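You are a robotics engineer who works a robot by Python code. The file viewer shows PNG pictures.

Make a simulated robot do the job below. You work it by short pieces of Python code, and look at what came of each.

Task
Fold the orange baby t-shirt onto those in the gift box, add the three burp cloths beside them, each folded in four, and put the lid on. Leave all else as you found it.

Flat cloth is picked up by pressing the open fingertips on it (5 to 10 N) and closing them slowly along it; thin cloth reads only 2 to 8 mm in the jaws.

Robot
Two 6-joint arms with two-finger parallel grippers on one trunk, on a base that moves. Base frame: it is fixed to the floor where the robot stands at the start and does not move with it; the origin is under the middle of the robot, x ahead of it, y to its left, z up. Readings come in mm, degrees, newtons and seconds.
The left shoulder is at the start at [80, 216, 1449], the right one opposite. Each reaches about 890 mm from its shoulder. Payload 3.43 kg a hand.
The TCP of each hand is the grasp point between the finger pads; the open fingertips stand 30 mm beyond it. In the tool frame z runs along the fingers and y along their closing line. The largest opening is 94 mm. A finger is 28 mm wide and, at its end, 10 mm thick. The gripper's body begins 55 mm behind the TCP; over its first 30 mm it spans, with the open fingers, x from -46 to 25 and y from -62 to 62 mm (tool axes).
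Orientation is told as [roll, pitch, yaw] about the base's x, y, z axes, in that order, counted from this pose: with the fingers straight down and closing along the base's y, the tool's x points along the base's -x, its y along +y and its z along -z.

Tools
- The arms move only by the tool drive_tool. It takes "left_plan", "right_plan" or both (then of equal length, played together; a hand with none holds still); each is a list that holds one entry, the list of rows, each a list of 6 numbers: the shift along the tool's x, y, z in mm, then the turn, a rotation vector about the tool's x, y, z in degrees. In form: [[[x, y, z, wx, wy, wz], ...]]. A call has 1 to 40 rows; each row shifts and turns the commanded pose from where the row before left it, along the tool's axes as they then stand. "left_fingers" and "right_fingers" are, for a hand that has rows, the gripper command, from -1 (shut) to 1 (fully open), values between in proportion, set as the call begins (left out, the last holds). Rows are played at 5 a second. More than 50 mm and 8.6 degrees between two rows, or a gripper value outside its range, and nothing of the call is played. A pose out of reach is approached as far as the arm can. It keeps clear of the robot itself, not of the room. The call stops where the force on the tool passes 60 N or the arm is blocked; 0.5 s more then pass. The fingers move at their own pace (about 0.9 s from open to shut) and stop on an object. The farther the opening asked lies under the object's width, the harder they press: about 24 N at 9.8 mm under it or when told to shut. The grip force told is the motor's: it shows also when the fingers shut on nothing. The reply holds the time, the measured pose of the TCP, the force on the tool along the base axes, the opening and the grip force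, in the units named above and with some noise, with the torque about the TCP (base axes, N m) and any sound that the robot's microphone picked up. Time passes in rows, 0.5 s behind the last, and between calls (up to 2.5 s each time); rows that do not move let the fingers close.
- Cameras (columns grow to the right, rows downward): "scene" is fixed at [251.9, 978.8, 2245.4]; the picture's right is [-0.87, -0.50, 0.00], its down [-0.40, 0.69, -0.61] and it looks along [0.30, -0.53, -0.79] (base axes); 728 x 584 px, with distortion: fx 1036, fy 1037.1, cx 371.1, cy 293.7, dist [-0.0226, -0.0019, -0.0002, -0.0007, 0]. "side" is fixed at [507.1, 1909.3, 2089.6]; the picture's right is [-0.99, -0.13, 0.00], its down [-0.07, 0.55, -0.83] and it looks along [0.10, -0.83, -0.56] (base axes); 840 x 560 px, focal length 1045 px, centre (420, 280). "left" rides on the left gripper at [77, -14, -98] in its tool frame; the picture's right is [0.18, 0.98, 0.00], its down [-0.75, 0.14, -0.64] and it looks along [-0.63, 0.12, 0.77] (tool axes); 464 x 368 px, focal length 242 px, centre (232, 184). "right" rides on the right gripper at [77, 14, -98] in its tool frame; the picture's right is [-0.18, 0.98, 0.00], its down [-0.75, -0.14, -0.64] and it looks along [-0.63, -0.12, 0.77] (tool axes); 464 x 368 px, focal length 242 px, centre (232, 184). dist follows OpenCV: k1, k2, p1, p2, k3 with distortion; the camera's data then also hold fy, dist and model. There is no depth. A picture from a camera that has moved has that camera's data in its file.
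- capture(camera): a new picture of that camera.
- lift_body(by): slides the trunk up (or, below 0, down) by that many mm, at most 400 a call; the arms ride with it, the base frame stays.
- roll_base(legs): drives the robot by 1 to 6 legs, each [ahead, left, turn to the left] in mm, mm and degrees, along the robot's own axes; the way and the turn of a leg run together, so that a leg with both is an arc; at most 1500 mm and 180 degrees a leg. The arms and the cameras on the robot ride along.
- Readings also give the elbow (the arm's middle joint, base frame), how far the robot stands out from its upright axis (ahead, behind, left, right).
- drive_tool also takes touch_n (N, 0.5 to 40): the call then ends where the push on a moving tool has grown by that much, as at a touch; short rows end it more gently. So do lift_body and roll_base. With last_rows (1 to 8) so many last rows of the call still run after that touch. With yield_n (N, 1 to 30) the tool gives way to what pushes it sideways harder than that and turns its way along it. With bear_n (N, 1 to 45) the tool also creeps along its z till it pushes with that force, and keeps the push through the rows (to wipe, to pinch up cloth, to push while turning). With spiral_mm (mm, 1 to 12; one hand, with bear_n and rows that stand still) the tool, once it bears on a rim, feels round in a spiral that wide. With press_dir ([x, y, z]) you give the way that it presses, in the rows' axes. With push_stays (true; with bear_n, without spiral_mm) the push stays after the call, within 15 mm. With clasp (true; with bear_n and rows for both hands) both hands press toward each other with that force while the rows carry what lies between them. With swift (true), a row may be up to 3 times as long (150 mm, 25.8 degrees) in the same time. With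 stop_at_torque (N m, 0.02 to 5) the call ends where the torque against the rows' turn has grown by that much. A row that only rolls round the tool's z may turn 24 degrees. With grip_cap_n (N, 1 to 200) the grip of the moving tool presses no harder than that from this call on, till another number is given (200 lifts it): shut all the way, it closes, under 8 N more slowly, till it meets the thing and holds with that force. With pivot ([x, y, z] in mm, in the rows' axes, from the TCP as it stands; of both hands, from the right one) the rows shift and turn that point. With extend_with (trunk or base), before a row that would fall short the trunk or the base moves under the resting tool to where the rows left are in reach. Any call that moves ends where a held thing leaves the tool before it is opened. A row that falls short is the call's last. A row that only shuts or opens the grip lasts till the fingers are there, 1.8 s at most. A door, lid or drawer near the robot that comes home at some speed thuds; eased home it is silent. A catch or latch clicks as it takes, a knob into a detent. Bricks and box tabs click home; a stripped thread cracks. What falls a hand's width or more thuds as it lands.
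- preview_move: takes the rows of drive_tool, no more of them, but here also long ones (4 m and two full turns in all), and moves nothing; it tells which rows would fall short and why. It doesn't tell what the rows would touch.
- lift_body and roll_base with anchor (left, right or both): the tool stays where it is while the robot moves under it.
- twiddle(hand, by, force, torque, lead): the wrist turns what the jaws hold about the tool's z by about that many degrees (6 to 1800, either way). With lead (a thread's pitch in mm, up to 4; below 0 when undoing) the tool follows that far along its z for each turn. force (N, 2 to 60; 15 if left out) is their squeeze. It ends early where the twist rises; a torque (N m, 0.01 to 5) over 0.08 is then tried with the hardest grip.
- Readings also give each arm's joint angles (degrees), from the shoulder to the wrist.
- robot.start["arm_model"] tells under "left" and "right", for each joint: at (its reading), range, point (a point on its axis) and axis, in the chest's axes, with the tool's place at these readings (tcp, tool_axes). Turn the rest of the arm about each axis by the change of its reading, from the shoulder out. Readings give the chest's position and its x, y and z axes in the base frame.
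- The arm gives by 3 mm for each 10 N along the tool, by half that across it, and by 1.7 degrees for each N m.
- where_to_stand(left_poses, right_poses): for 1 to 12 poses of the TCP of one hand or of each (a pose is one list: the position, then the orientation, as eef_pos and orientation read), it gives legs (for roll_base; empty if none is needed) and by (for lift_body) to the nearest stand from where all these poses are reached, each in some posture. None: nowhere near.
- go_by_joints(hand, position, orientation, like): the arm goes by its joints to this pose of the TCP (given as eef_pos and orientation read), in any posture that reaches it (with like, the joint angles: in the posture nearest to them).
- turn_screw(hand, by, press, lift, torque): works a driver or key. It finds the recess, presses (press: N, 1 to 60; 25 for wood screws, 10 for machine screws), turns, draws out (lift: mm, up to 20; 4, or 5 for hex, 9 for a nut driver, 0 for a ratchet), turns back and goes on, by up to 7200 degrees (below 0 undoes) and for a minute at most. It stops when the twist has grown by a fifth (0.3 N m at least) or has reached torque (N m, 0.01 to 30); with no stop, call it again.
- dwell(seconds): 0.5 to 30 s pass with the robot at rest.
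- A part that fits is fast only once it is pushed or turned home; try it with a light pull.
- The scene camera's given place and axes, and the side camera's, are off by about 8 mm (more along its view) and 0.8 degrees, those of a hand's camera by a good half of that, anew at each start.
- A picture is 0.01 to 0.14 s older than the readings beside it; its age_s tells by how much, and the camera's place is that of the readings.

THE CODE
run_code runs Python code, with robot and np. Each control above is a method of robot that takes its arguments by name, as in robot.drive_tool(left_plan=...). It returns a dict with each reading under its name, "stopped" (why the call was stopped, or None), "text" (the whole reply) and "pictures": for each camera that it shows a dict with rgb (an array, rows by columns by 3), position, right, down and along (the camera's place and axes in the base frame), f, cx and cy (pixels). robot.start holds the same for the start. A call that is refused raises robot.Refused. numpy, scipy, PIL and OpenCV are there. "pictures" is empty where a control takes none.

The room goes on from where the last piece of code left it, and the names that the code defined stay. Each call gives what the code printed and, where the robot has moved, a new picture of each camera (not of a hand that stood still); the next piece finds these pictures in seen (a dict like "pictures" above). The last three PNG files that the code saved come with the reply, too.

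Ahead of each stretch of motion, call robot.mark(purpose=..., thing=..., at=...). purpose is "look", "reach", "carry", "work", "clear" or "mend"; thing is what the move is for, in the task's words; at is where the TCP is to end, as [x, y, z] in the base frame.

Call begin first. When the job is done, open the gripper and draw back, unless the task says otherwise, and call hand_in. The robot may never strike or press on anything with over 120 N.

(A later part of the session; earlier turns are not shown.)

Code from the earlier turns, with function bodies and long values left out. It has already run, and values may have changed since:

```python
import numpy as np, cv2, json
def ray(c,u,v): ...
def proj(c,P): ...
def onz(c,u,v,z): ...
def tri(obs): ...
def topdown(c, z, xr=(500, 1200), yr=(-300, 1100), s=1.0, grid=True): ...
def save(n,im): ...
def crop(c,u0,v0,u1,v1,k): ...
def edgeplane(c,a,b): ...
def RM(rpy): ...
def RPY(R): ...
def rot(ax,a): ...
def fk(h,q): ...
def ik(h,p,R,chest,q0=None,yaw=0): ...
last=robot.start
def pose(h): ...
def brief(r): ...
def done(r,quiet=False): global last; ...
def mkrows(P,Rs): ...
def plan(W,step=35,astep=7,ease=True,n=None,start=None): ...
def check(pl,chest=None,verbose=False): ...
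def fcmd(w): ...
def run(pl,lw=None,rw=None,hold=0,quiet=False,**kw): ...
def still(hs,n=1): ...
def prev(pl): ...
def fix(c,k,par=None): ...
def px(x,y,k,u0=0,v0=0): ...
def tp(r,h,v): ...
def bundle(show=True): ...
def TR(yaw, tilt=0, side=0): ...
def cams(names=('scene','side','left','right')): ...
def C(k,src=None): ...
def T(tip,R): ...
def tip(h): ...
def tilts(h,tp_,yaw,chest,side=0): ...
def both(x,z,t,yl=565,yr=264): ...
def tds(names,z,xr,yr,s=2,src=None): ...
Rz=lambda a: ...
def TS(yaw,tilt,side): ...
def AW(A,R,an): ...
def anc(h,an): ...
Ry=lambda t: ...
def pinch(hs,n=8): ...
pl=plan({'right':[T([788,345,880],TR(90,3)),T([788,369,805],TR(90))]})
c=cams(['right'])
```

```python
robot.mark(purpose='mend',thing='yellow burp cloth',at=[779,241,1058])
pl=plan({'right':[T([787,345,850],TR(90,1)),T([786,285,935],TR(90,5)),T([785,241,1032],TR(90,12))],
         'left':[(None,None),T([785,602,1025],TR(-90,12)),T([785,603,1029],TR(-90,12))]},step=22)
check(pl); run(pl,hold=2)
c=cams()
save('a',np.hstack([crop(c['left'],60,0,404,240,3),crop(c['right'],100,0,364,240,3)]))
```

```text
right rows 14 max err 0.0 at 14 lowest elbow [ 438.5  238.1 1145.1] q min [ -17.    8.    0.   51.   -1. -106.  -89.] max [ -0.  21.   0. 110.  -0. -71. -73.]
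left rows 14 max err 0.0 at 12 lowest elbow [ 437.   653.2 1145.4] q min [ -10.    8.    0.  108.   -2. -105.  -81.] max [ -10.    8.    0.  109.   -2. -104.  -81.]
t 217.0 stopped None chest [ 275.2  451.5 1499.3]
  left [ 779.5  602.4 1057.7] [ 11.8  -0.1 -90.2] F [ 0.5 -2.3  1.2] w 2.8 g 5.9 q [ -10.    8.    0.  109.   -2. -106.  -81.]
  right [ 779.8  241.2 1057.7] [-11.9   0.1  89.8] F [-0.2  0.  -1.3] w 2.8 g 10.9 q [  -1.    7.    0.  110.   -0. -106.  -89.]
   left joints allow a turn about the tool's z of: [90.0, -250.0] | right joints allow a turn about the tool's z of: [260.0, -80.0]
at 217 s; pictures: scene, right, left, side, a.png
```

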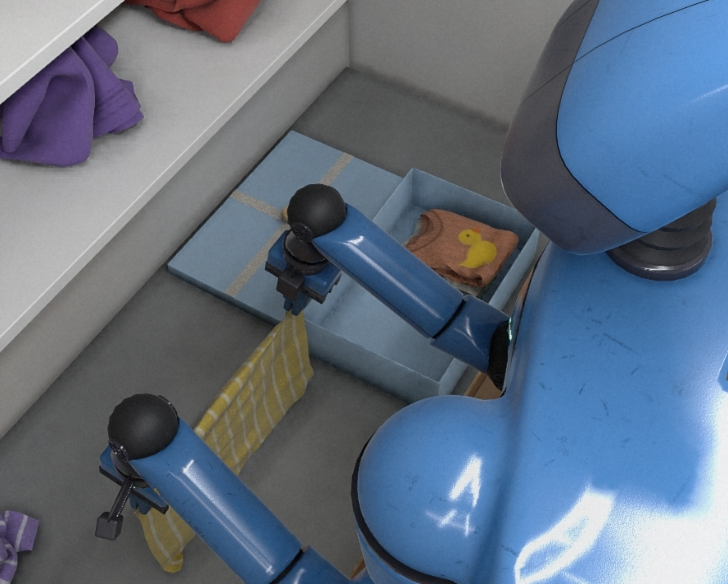

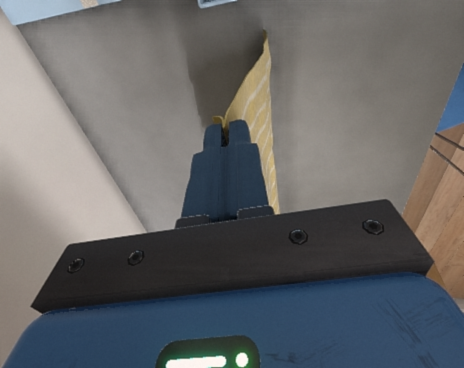

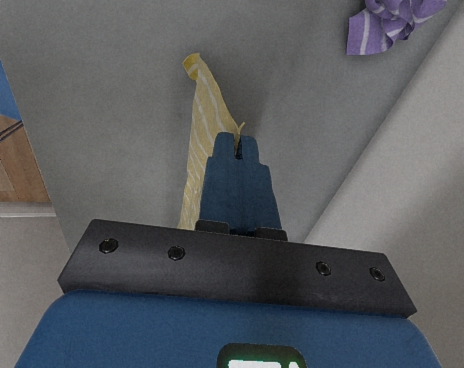

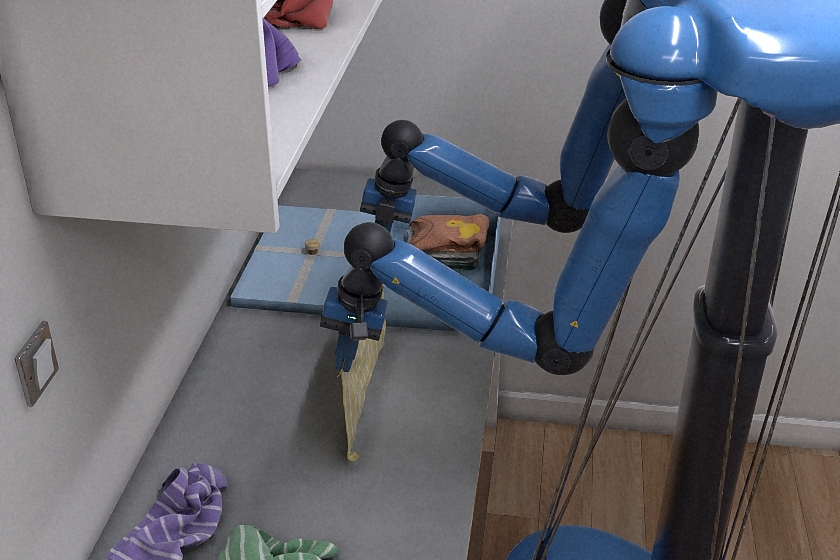

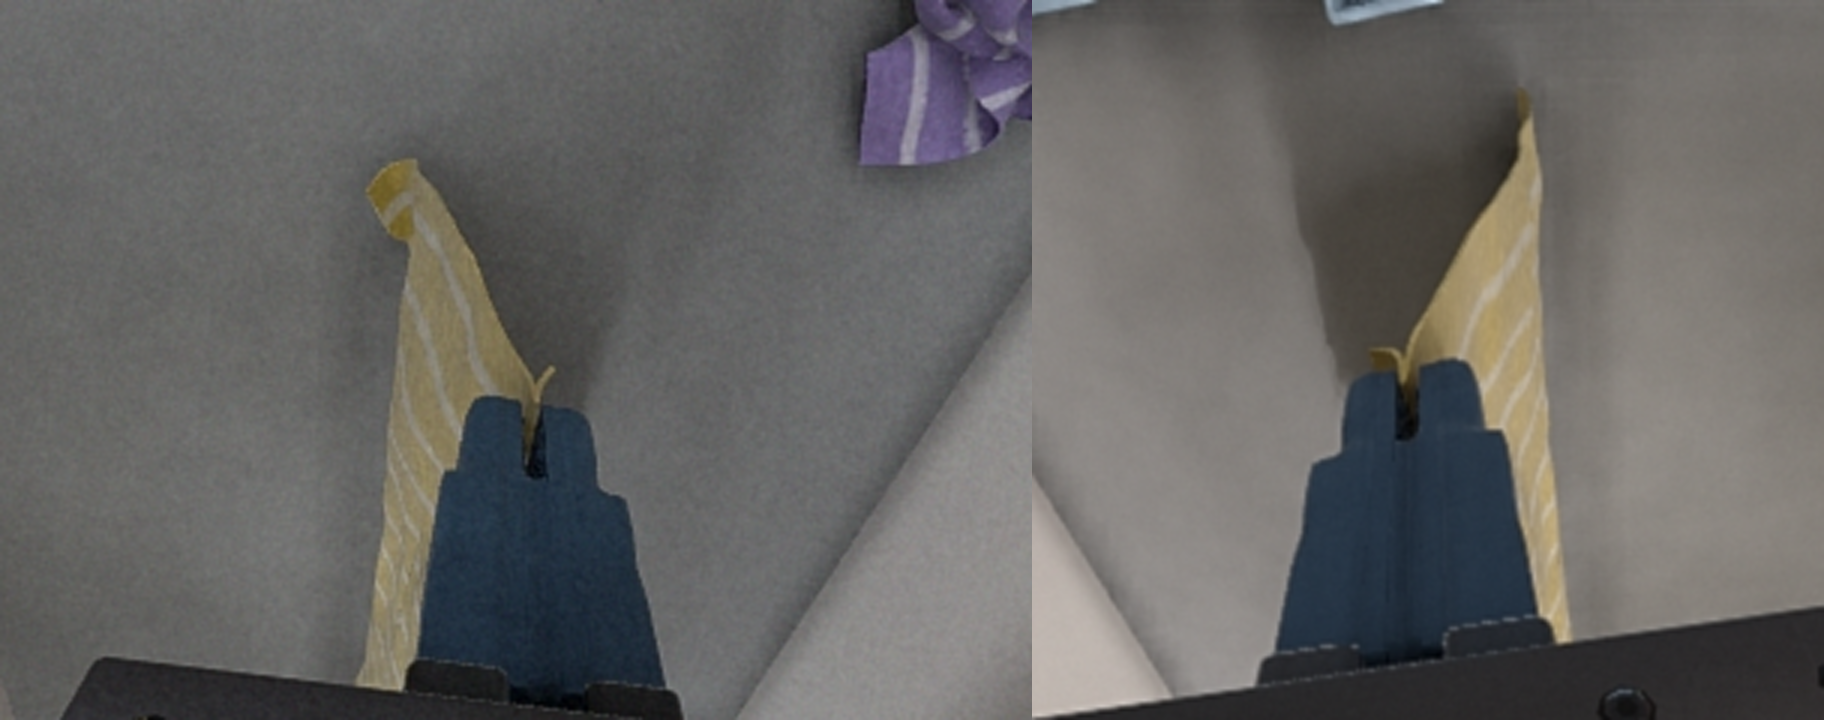

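```python
save('a',np.hstack([crop(c['left'],165,40,225,100,12),crop(c['side'],325,420,385,480,12)]))
print(tri([(C('left',c),192,53),(C('side',c),350,461)]),tri([(C('left',c),182,63),(C('side',c),358,457)]),tri([(C('right',c),264,30),(C('scene',c),313,373)]))
```

```text
(array([777.5, 608.6, 825. ]), [2.8, 2.8]) (array([766. , 595.4, 823.5]), [2.6, 2.6]) (array([781.2, 216.9, 822.4]), [3.2, 3.2])
at 217 s; pictures: a.png
```

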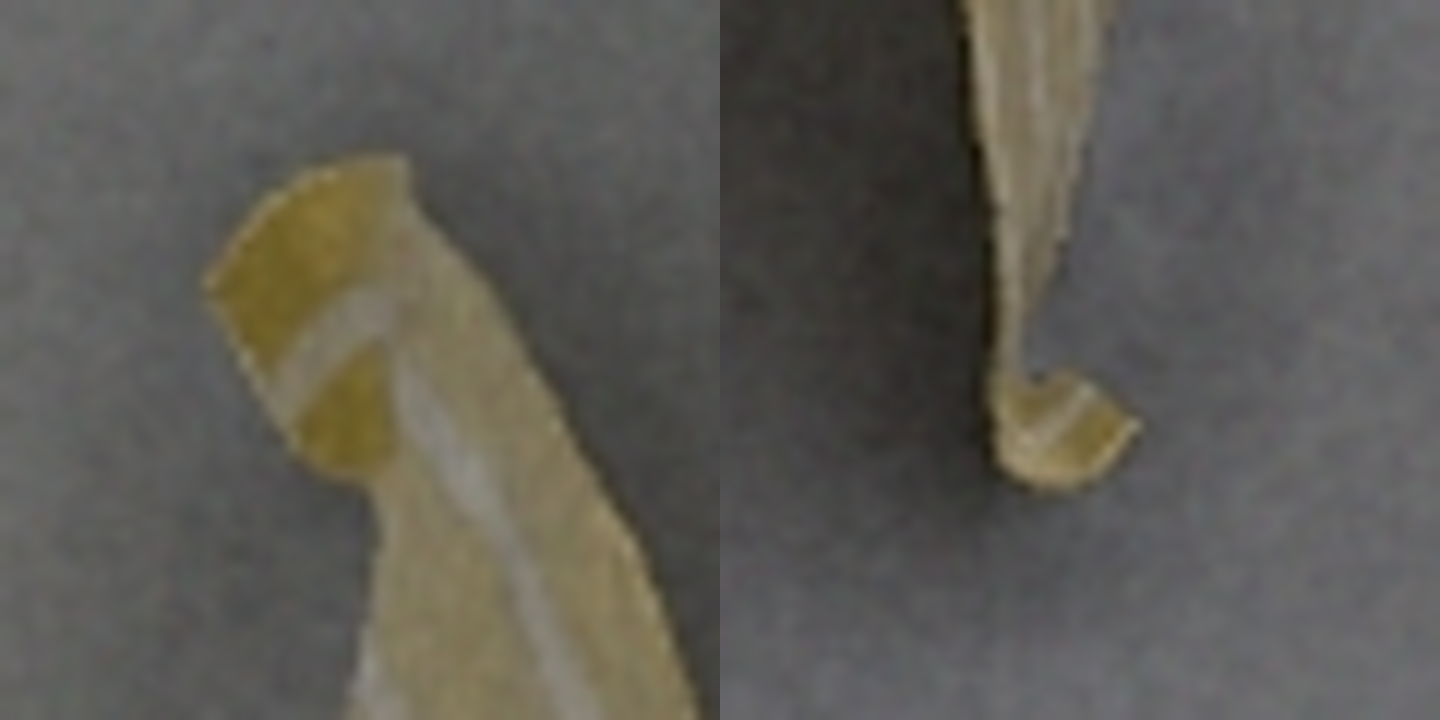

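```python
print(tip('left'),tip('right'))
print(last['text'])
cams()
```

```text
[ 785.6  602.3 1028.3] [ 786.   241.1 1028.3]
time: 217.0
left_eef_pos: [779.5, 602.4, 1057.7]
left_orientation: [11.8, -0.1, -90.2]
left_contact_force: [0.5, -2.3, 1.2]
left_mean force: [0.41, -2.33, 1.13]
left_moment: [0.1, 0.11, 0.09]
left_width: 2.8
left_grasp_force: 5.9
left_joint angles: [-9.8, 8.4, 0.0, 108.9, -1.9, -105.5, -81.4]
left_elbow: [442.0, 653.0, 1146.0]
right_eef_pos: [779.8, 241.2, 1057.7]
right_orientation: [-11.9, 0.1, 89.8]
right_contact_force: [-0.2, 0.0, -1.3]
right_mean force: [-0.39, 0.0, -1.48]
right_moment: [0.05, 0.27, 0.13]
right_width: 2.8
right_grasp_force: 10.9
right_joint angles: [-0.6, 7.3, 0.0, 110.2, -0.3, -105.6, -89.1]
right_elbow: [439.0, 237.0, 1145.0]
left joints allow a turn about the tool's z of: [90.0, -250.0]
right joints allow a turn about the tool's z of: [260.0, -80.0]
trunk travel left (down, up): [-831.0, 9.0]
robot x, y, heading: [276.6, 451.8, 0.3]
stands out: [540.0, 410.0, 380.0, 380.0]
chest position: [275.2, 451.5, 1499.3]
chest axes: [[1.0, 0.0035, -0.0003], [-0.0035, 1.0, 0.0], [0.0003, 0.0, 1.0]]
at 219 s; pictures: none, as the robot has not moved
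```

```python
P=cams()
from PIL import Image
Image.fromarray(P['scene']['rgb']).save('a.png');Image.fromarray(P['side']['rgb']).save('b.png')
Image.fromarray(np.hstack([P['left']['rgb'],P['right']['rgb']])).save('c.png')
```

```text
at 219 s; pictures: a.png, b.png, c.png
```

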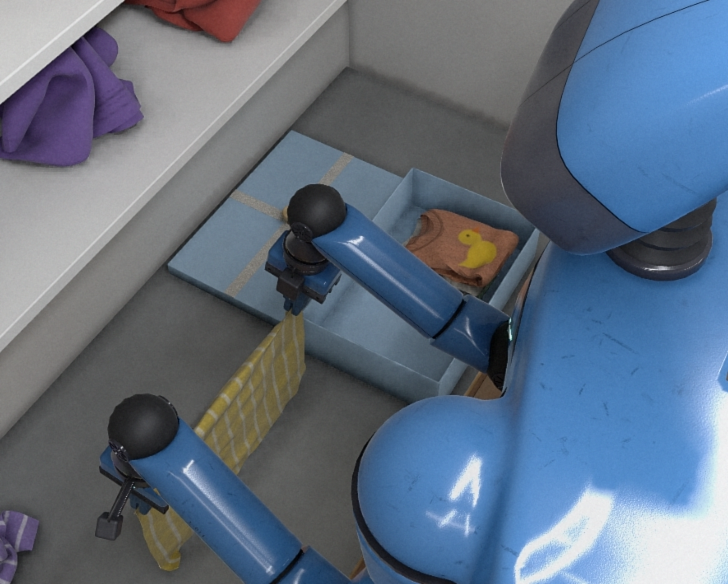

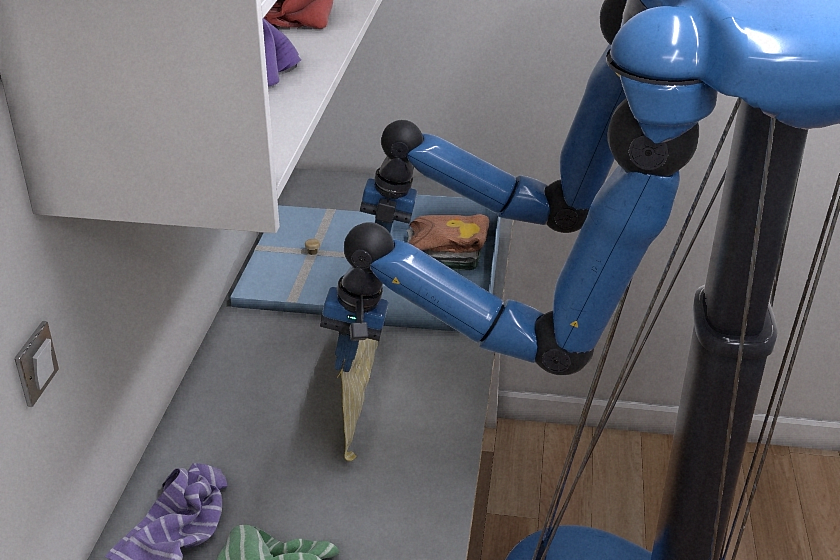

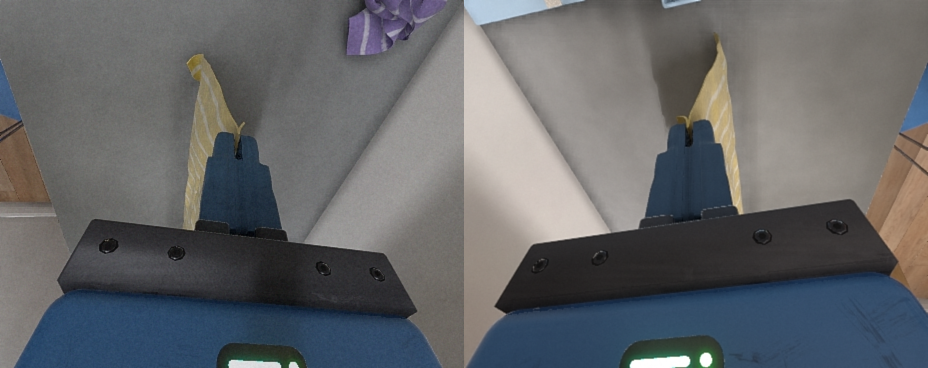

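```python
yl,yr=602.3,241.1
def both(x,z,t,dy=0): return T((x,yl-dy,z),TR(-90,t)),T((x,yr+dy,z),TR(90,t))
pts=[(778,1008,11),(748,985,9),(700,950,6),(655,912,3),(628,888,2)]
W={'left':[both(*p)[0] for p in pts],'right':[both(*p)[1] for p in pts]}
pl=plan(W,step=20); check(pl)
robot.mark(purpose='work',thing='yellow burp cloth',at=[627,421,918])
r=run(pl)
P=cams()
save('a',tds(['scene','side'],802,(540,900),(150,700),1.5,P))
save('b',np.hstack([crop(P['left'],0,0,464,368,2),crop(P['right'],0,0,464,368,2)]))
```

```text
left rows 12 max err 0.0 at 0 lowest elbow [ 348.2  668.7 1135.3] q min [ -14.  -13.    0.  107.   -2. -105.  -81.] max [-10.   8.   0. 109.  -0. -92. -76.]
right rows 12 max err 0.0 at 2 lowest elbow [ 353.9  236.  1135.2] q min [  -1.  -15.    0.  108.   -0. -106.  -89.] max [ -1.   7.   0. 111.  -0. -92. -89.]
t 221.4 stopped None chest [ 274.9  451.5 1499.3]
  left [626.7 602.5 917.6] [  2.2   0.  -90. ] F [ 0.1 -3.6  1. ] w 2.8 g 5.1 q [-14. -13.   0. 107.  -0. -92. -76.]
  right [626.5 240.5 918.7] [-1.9  0.1 90.3] F [ 0.2  0.3 -0.8] w 2.8 g 11.0 q [ -1. -15.   0. 108.  -0. -92. -89.]
   left joints allow a turn about the tool's z of: [90.0, -240.0] | right joints allow a turn about the tool's z of: [260.0, -80.0]
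at 221 s; pictures: scene, right, left, side, a.png, b.png
```

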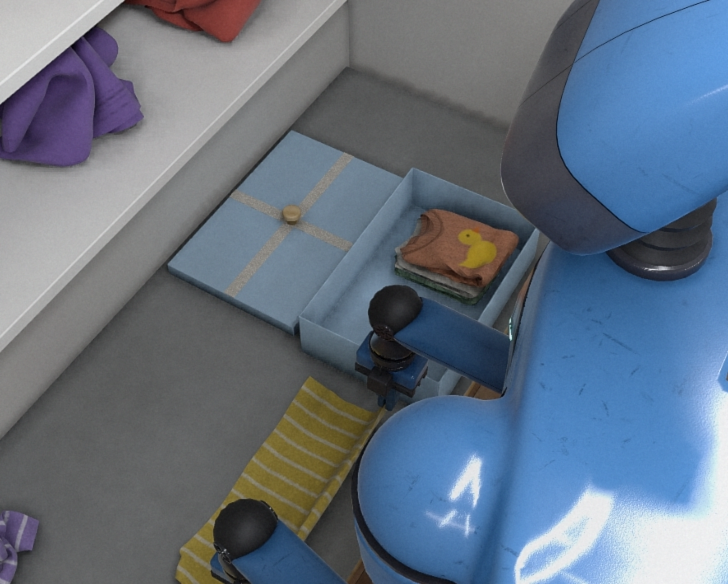

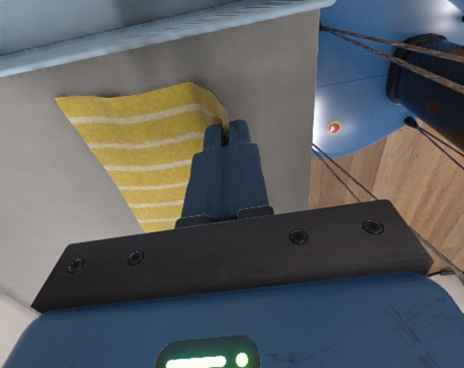

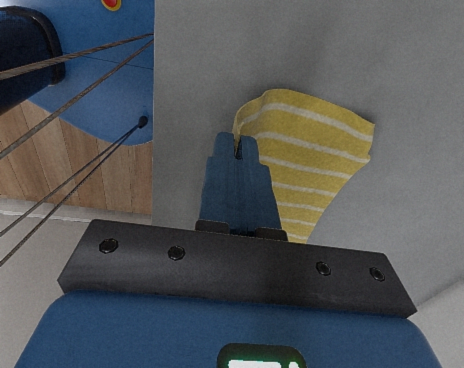

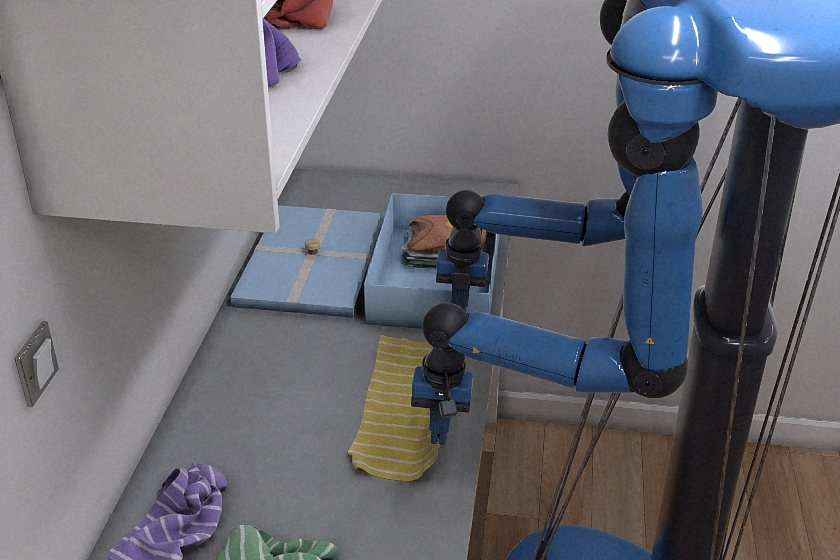

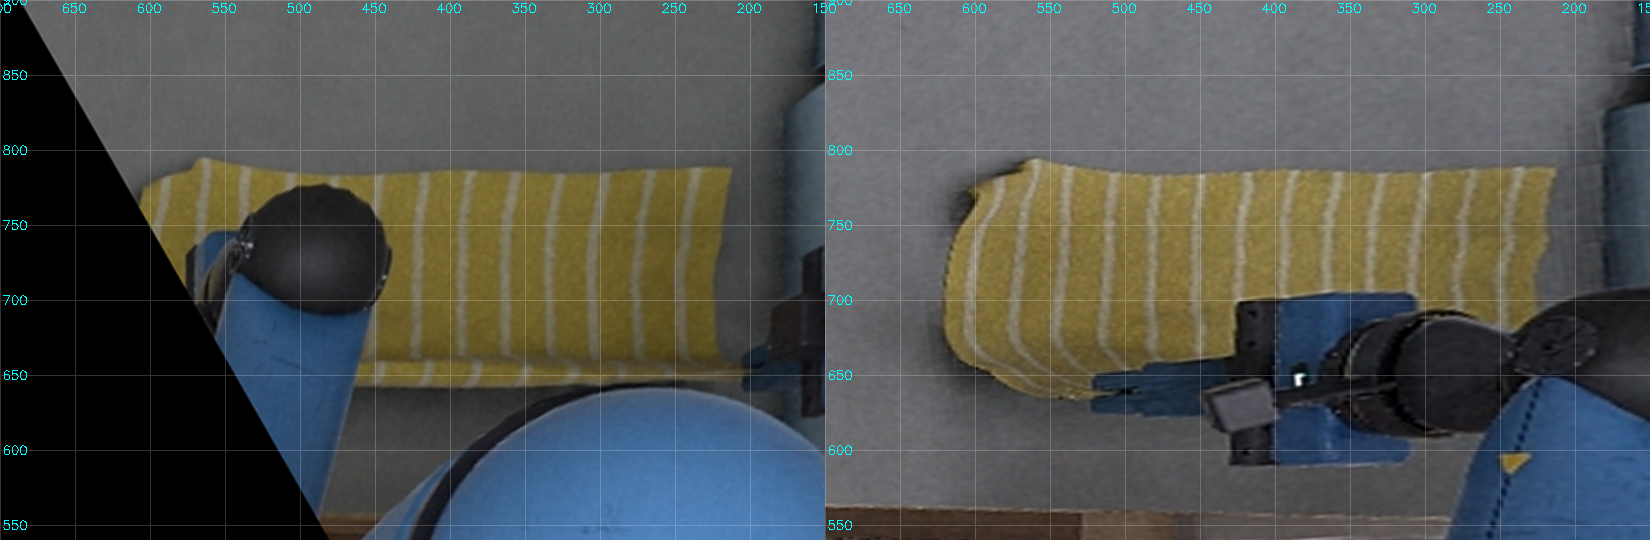

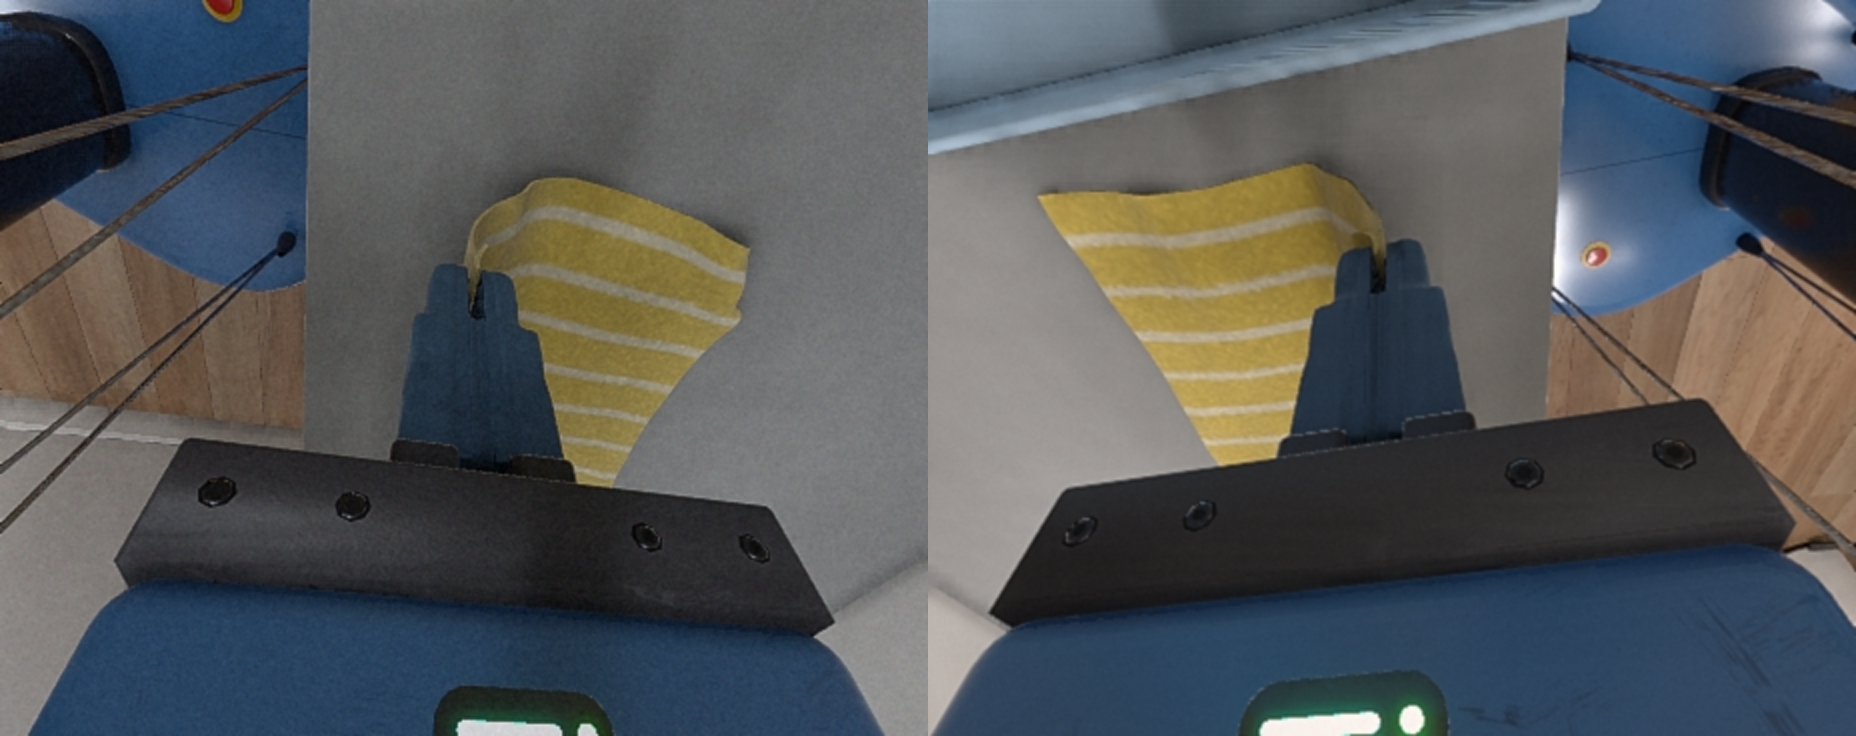

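```python
save('a',np.hstack([crop(P['side'],335,420,415,490,10),crop(P['left'],310,90,390,160,10)]))
save('b',tds(['left','side'],802,(700,820),(520,660),5,P))
```

```text
at 221 s; pictures: a.png, b.png
```

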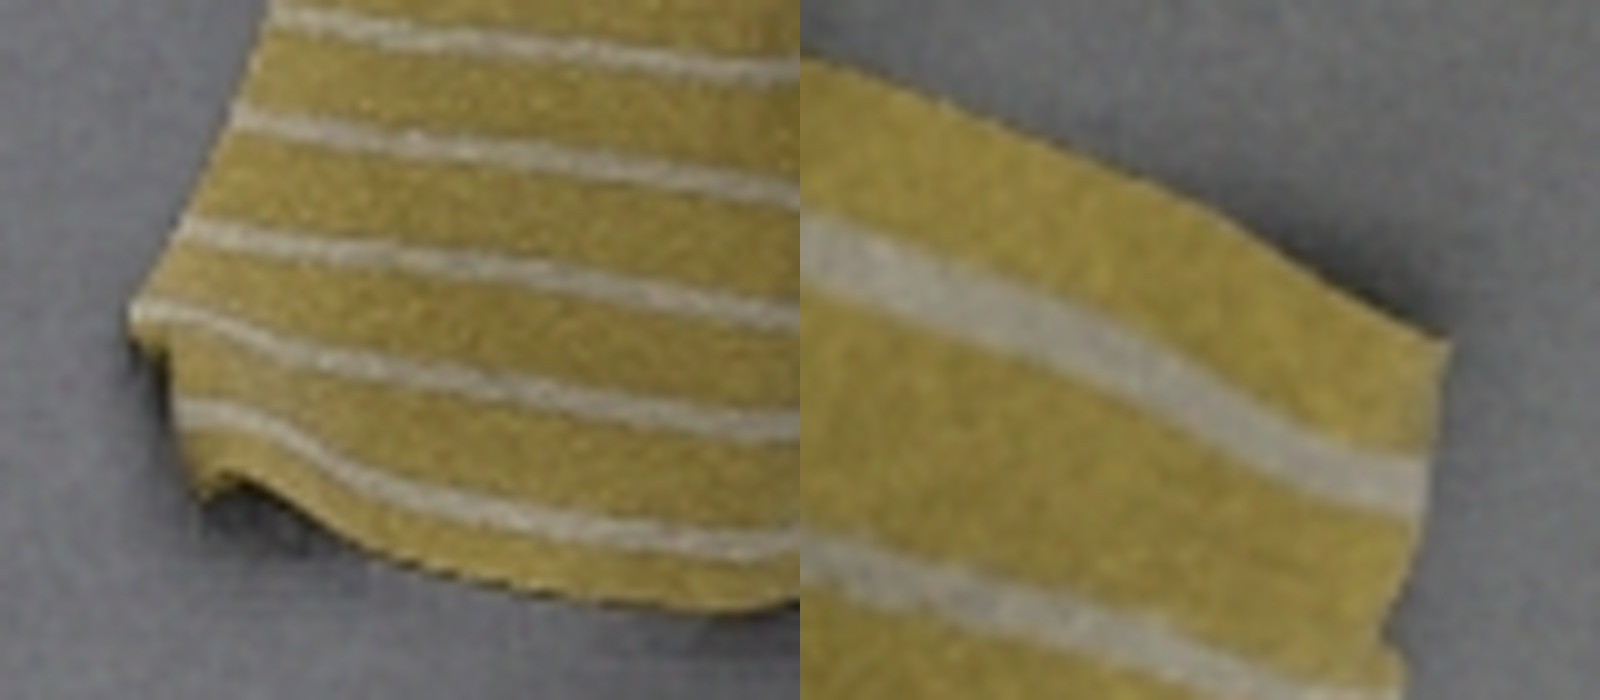

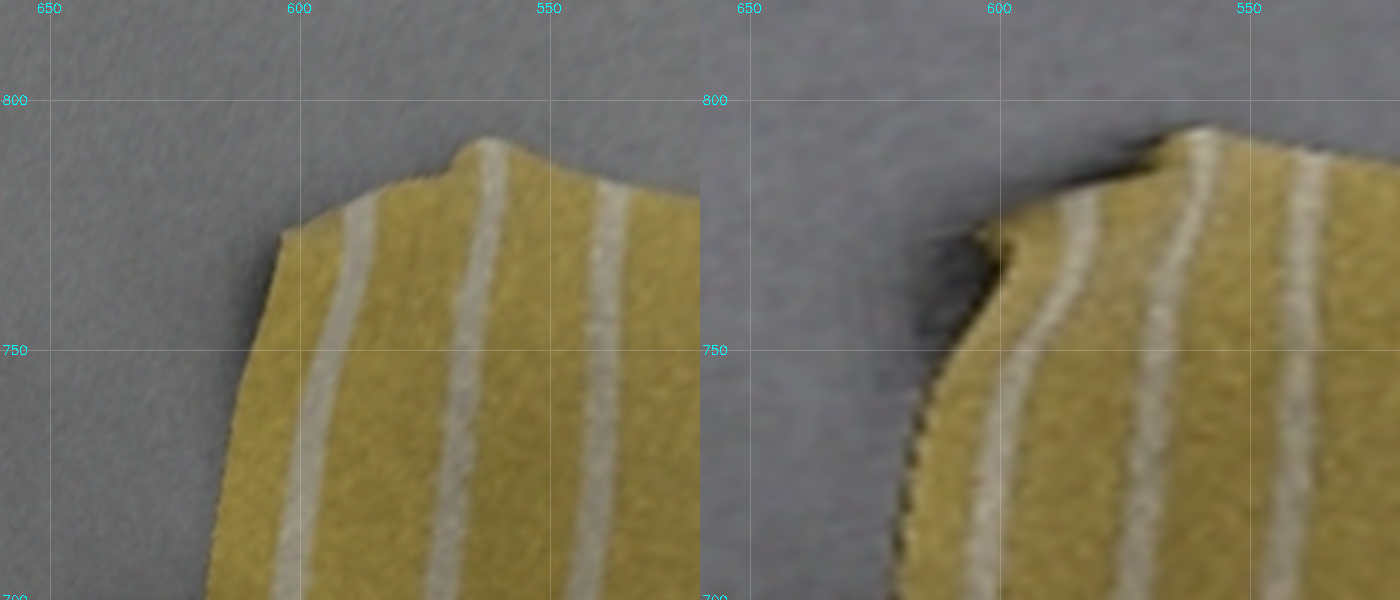

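```python
pts=[(660,880,1),(700,855,0),(722,828,0),(730,813,0)]
W={'left':[both(*p)[0] for p in pts],'right':[both(*p)[1] for p in pts]}
pl=plan(W,step=18); check(pl)
robot.mark(purpose='work',thing='yellow burp cloth',at=[730,421,843])
r=run(pl)
P=cams()
save('a',tds(['scene','side'],804,(580,850),(170,670),1.8,P))
save('b',np.hstack([crop(P['left'],100,40,400,260,3),crop(P['right'],60,40,360,260,3)]))
```

```text
left rows 9 max err 0.0 at 3 lowest elbow [ 349.8  668.3 1135.2] q min [-14. -13.   0.  73.  -1. -92. -80.] max [-10.   6.   0. 107.   0. -79. -76.]
right rows 9 max err 0.0 at 3 lowest elbow [ 361.4  236.2 1135.2] q min [ -1. -15.   0.  74.  -0. -92. -89.] max [ -1.   5.   0. 108.  -0. -80. -89.]
t 223.7 stopped None chest [ 274.9  451.5 1499.4]
  left [730.2 602.5 843.1] [  0.   -0.2 -90. ] F [-0.1 -1.8  0. ] w 2.8 g 5.0 q [-10.   6.   0.  73.   0. -79. -80.]
  right [730.1 241.3 843.4] [-0.1 -0.1 90. ] F [-1.3  0.6  0. ] w 2.8 g 11.0 q [ -0.   5.   0.  75.   0. -80. -89.]
   left joints allow a turn about the tool's z of: [90.0, -250.0] | right joints allow a turn about the tool's z of: [260.0, -80.0]
at 224 s; pictures: scene, right, left, side, a.png, b.png
```

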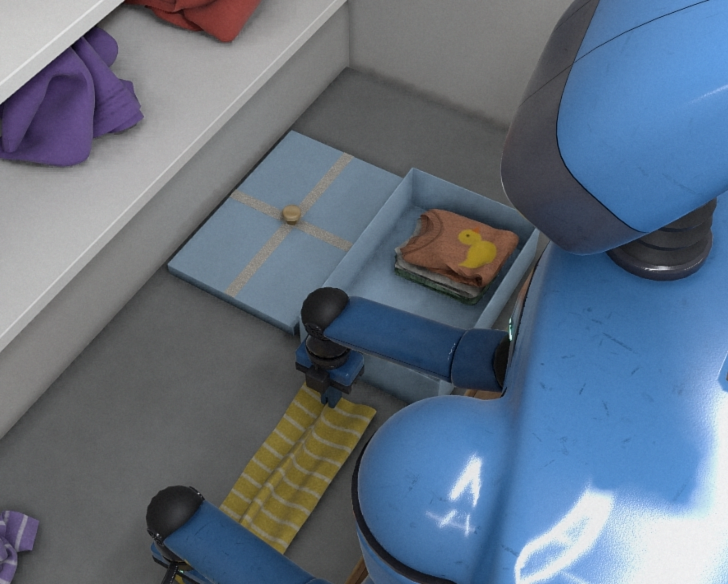

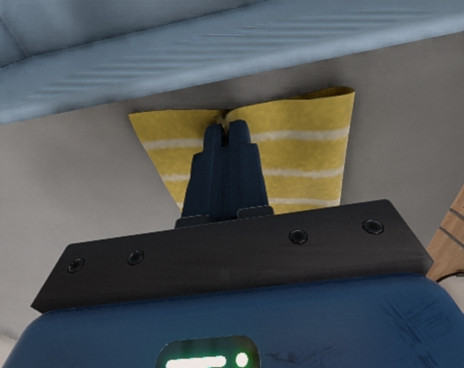

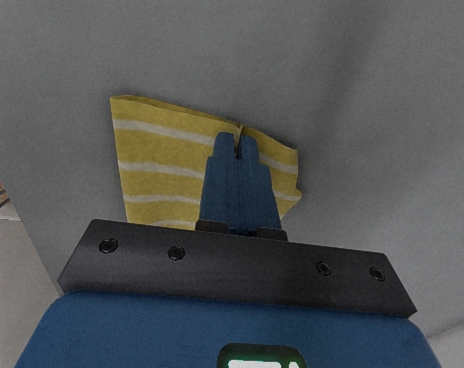

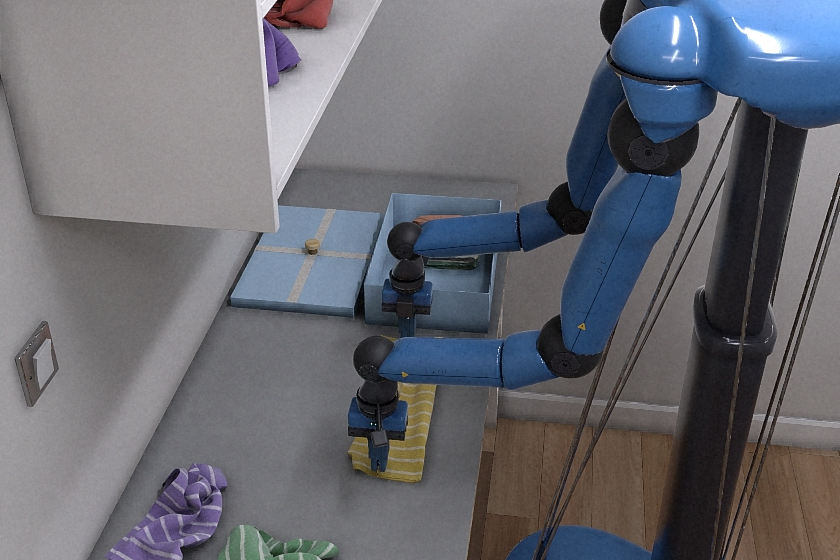

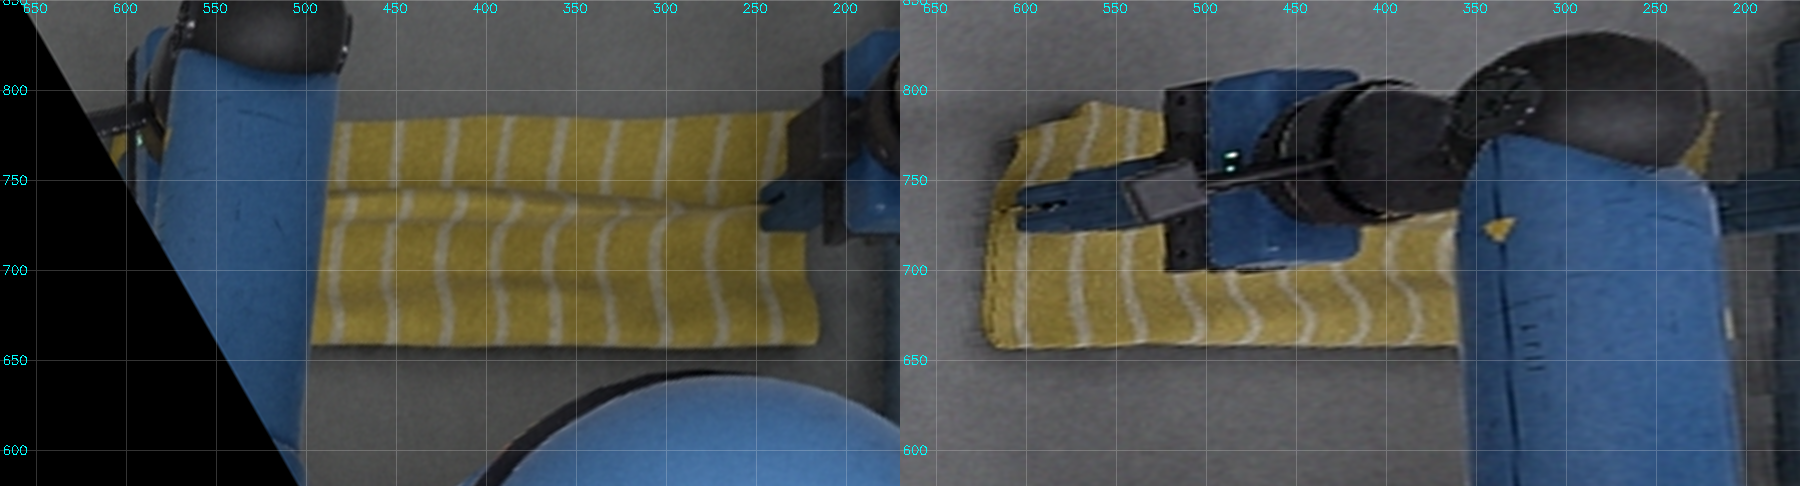

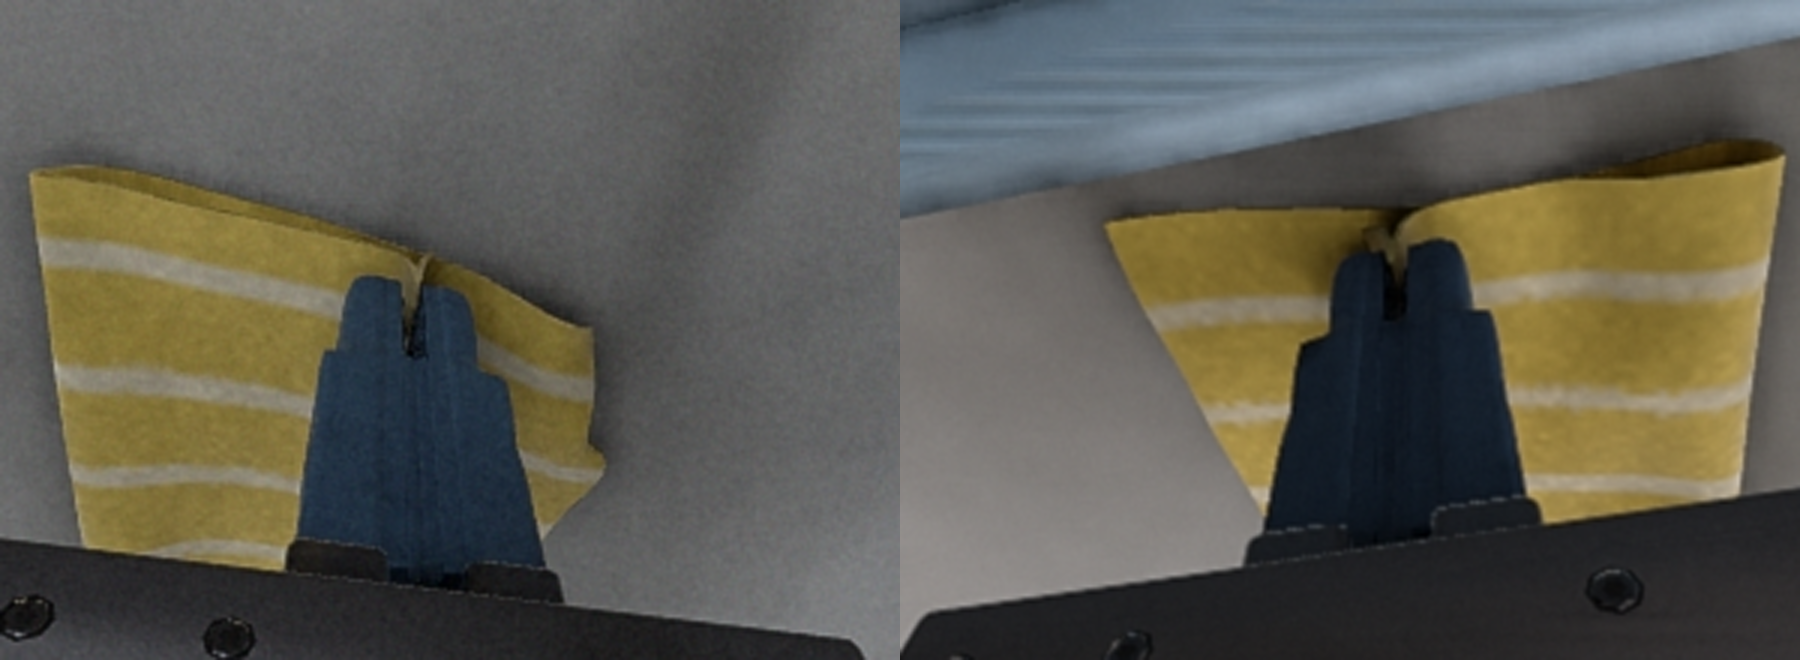

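```python
pl=plan({'left':[both(737,815,0)[0]],'right':[both(737,815,0)[1]]},n=1)
robot.mark(purpose='clear',thing='yellow burp cloth',at=[748,421,900])
r=run(pl,quiet=True)
pts=[(741,815,0),(746,816,0),(748,822,0),(748,870,0)]
W={'left':[both(*p)[0] for p in pts],'right':[both(*p)[1] for p in pts]}
pl0=plan({h:W[h][:2] for h in W},n=4,ease=False)
r=run(pl0,lw=44,rw=44,quiet=True)
pl=plan({h:W[h][2:] for h in W},step=25)
r=run(pl)
P=cams()
save('a',tds(['scene','side'],804,(580,850),(170,670),1.8,P))
save('b',np.hstack([crop(P['left'],100,40,400,260,3),crop(P['right'],60,40,360,260,3)]))
```

```text
t 227.1 stopped None chest [ 275.1  451.5 1499.3]
  left [747.8 602.  899.8] [  0.2   0.4 -90. ] F [0.4 0.2 0.2] w 44.0 g 0.0 q [-10.   7.   0.  82.  -0. -90. -80.]
  right [747.5 241.  900.2] [ 0.2  0.  90. ] F [-1.4  0.2 -1.5] w 44.0 g 0.0 q [ -0.   6.   0.  84.   0. -90. -89.]
   left joints allow a turn about the tool's z of: [90.0, -250.0] | right joints allow a turn about the tool's z of: [260.0, -80.0]
at 227 s; pictures: scene, right, left, side, a.png, b.png
```

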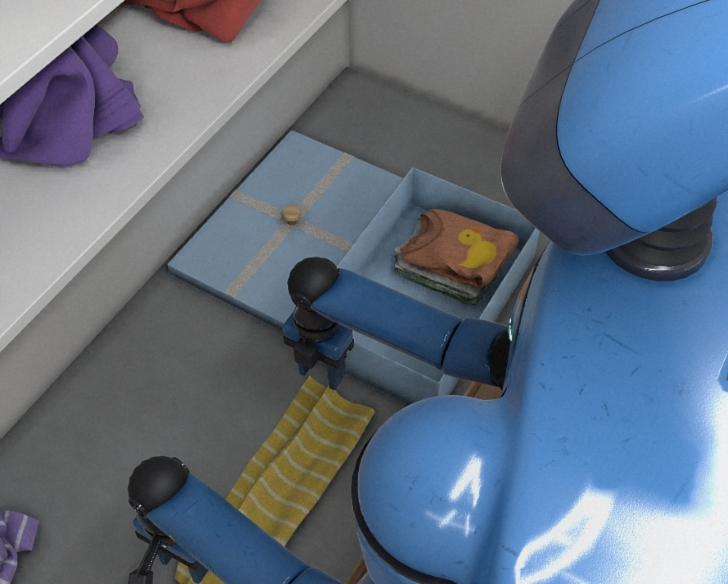

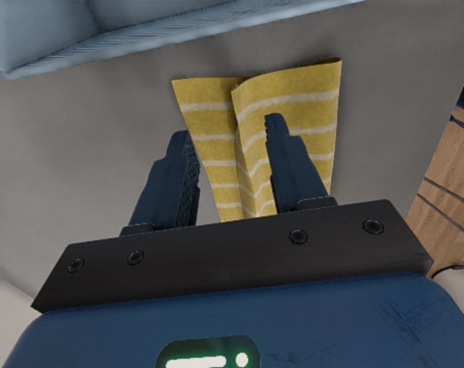

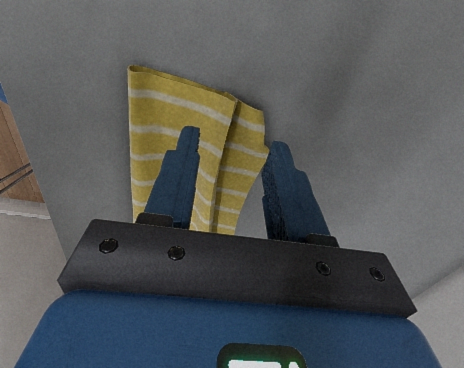

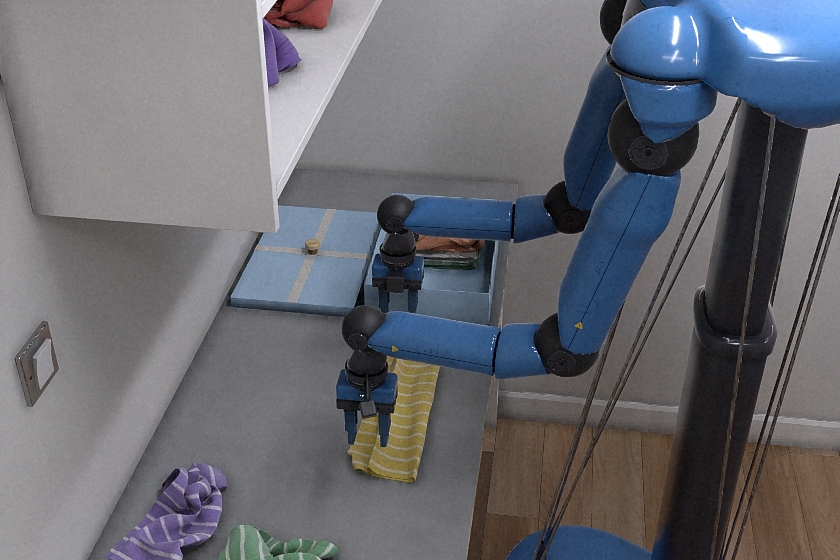

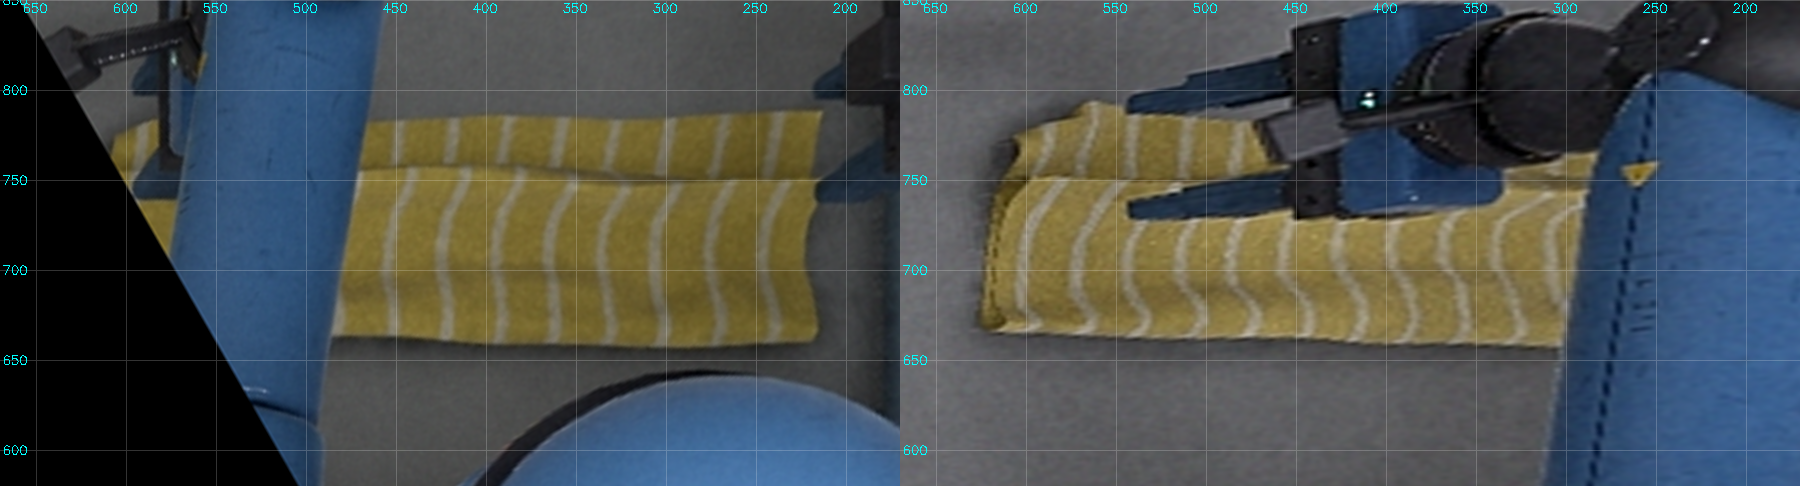

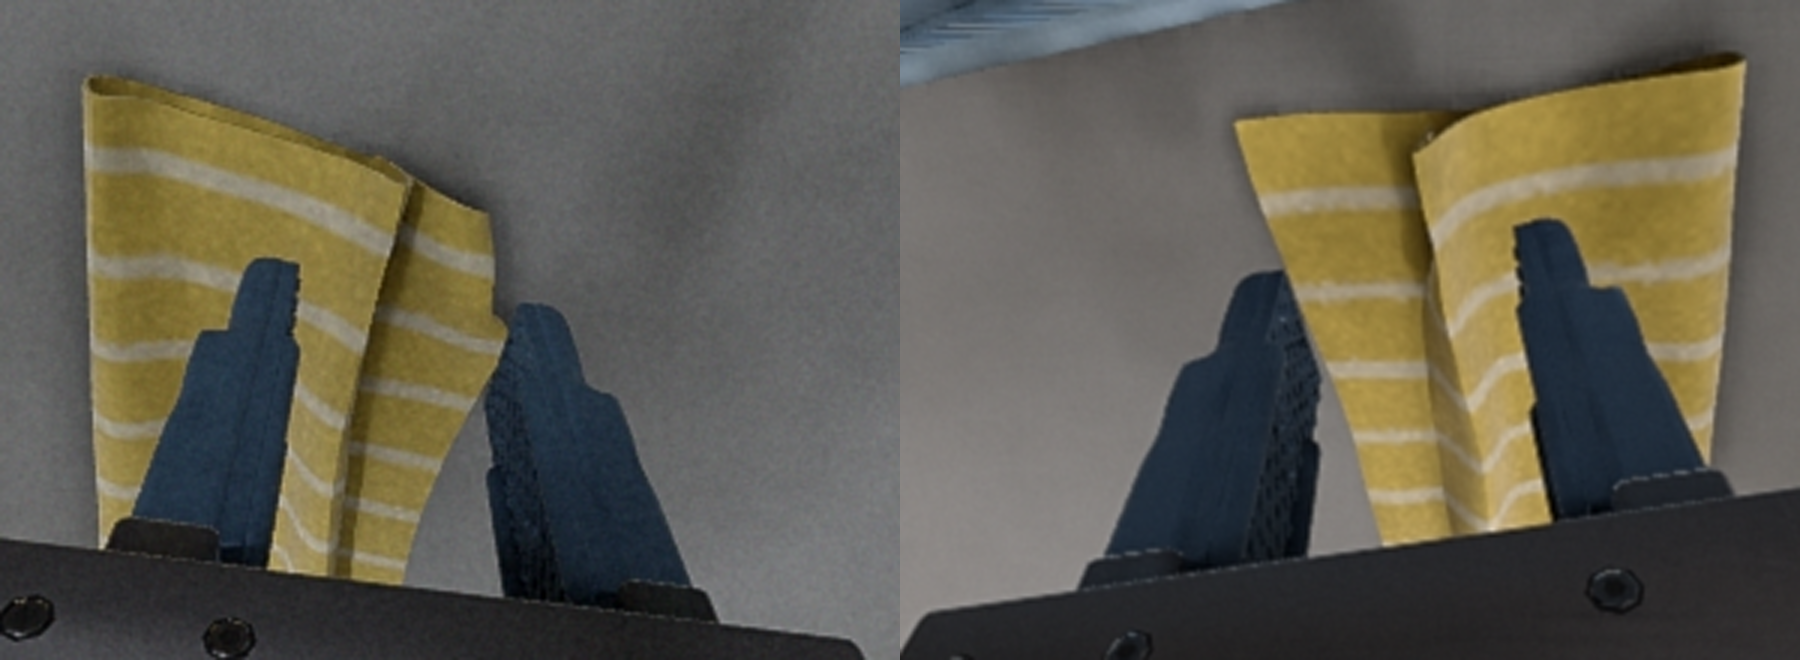

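```python
W={'right':[T((705,345,868),TR(42)),T((666,412,838),TR(3)),T((665,417.5,807),TR(0))],
   'left':[T((765,590,875),TR(-115)),T((780,575,878),TR(-140)),T((785,570,878),TR(-150))]}
pl=plan(W,step=35,astep=8); check(pl); prev(pl)
st={h:W[h][-1] for h in W}
W2={'right':[T((665,417.5,812),TR(0,14)),T((665,417.5,813),TR(0,24)),T((665,417.5,813),TR(0,24))],
    'left':[T((780,500,865),TR(-165)),T((773,422,835),TR(-178)),T((772,414,805),TR(-180))]}
pl2=plan(W2,start=st); check(pl2)
tot={h:(pl[h][0]+pl2[h][0],None,None) for h in W}
print(len(tot['left'][0])); prev(tot)
```

```text
right rows 16 max err 0.0 at 2 lowest elbow [ 391.7  254.4 1137.4] q min [-30.   1.   0.  76.  -0. -90. -89.] max [ -1.   6.   0.  89.   0. -79.  30.]
left rows 16 max err 0.0 at 8 lowest elbow [ 434.3  653.8 1144.4] q min [ -13.    7.    0.   74.   -0.  -90. -137.] max [-10.  14.   0.  82.   0. -89. -80.]
every row is in reach
right rows 7 max err 0.0 at 1 lowest elbow [ 359.3  238.7 1135.2] q min [-40.  -9.   0.  76. -18. -79.  30.] max [-30.   3.   0.  86.   0. -59.  47.]
left rows 7 max err 0.0 at 1 lowest elbow [ 476.1  639.8 1157.3] q min [ -31.   14.    0.   35.    0.  -89. -149.] max [ -13.   30.    0.   74.    0.  -65. -137.]
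23
every row is in reach
at 227 s; pictures: scene, side
```

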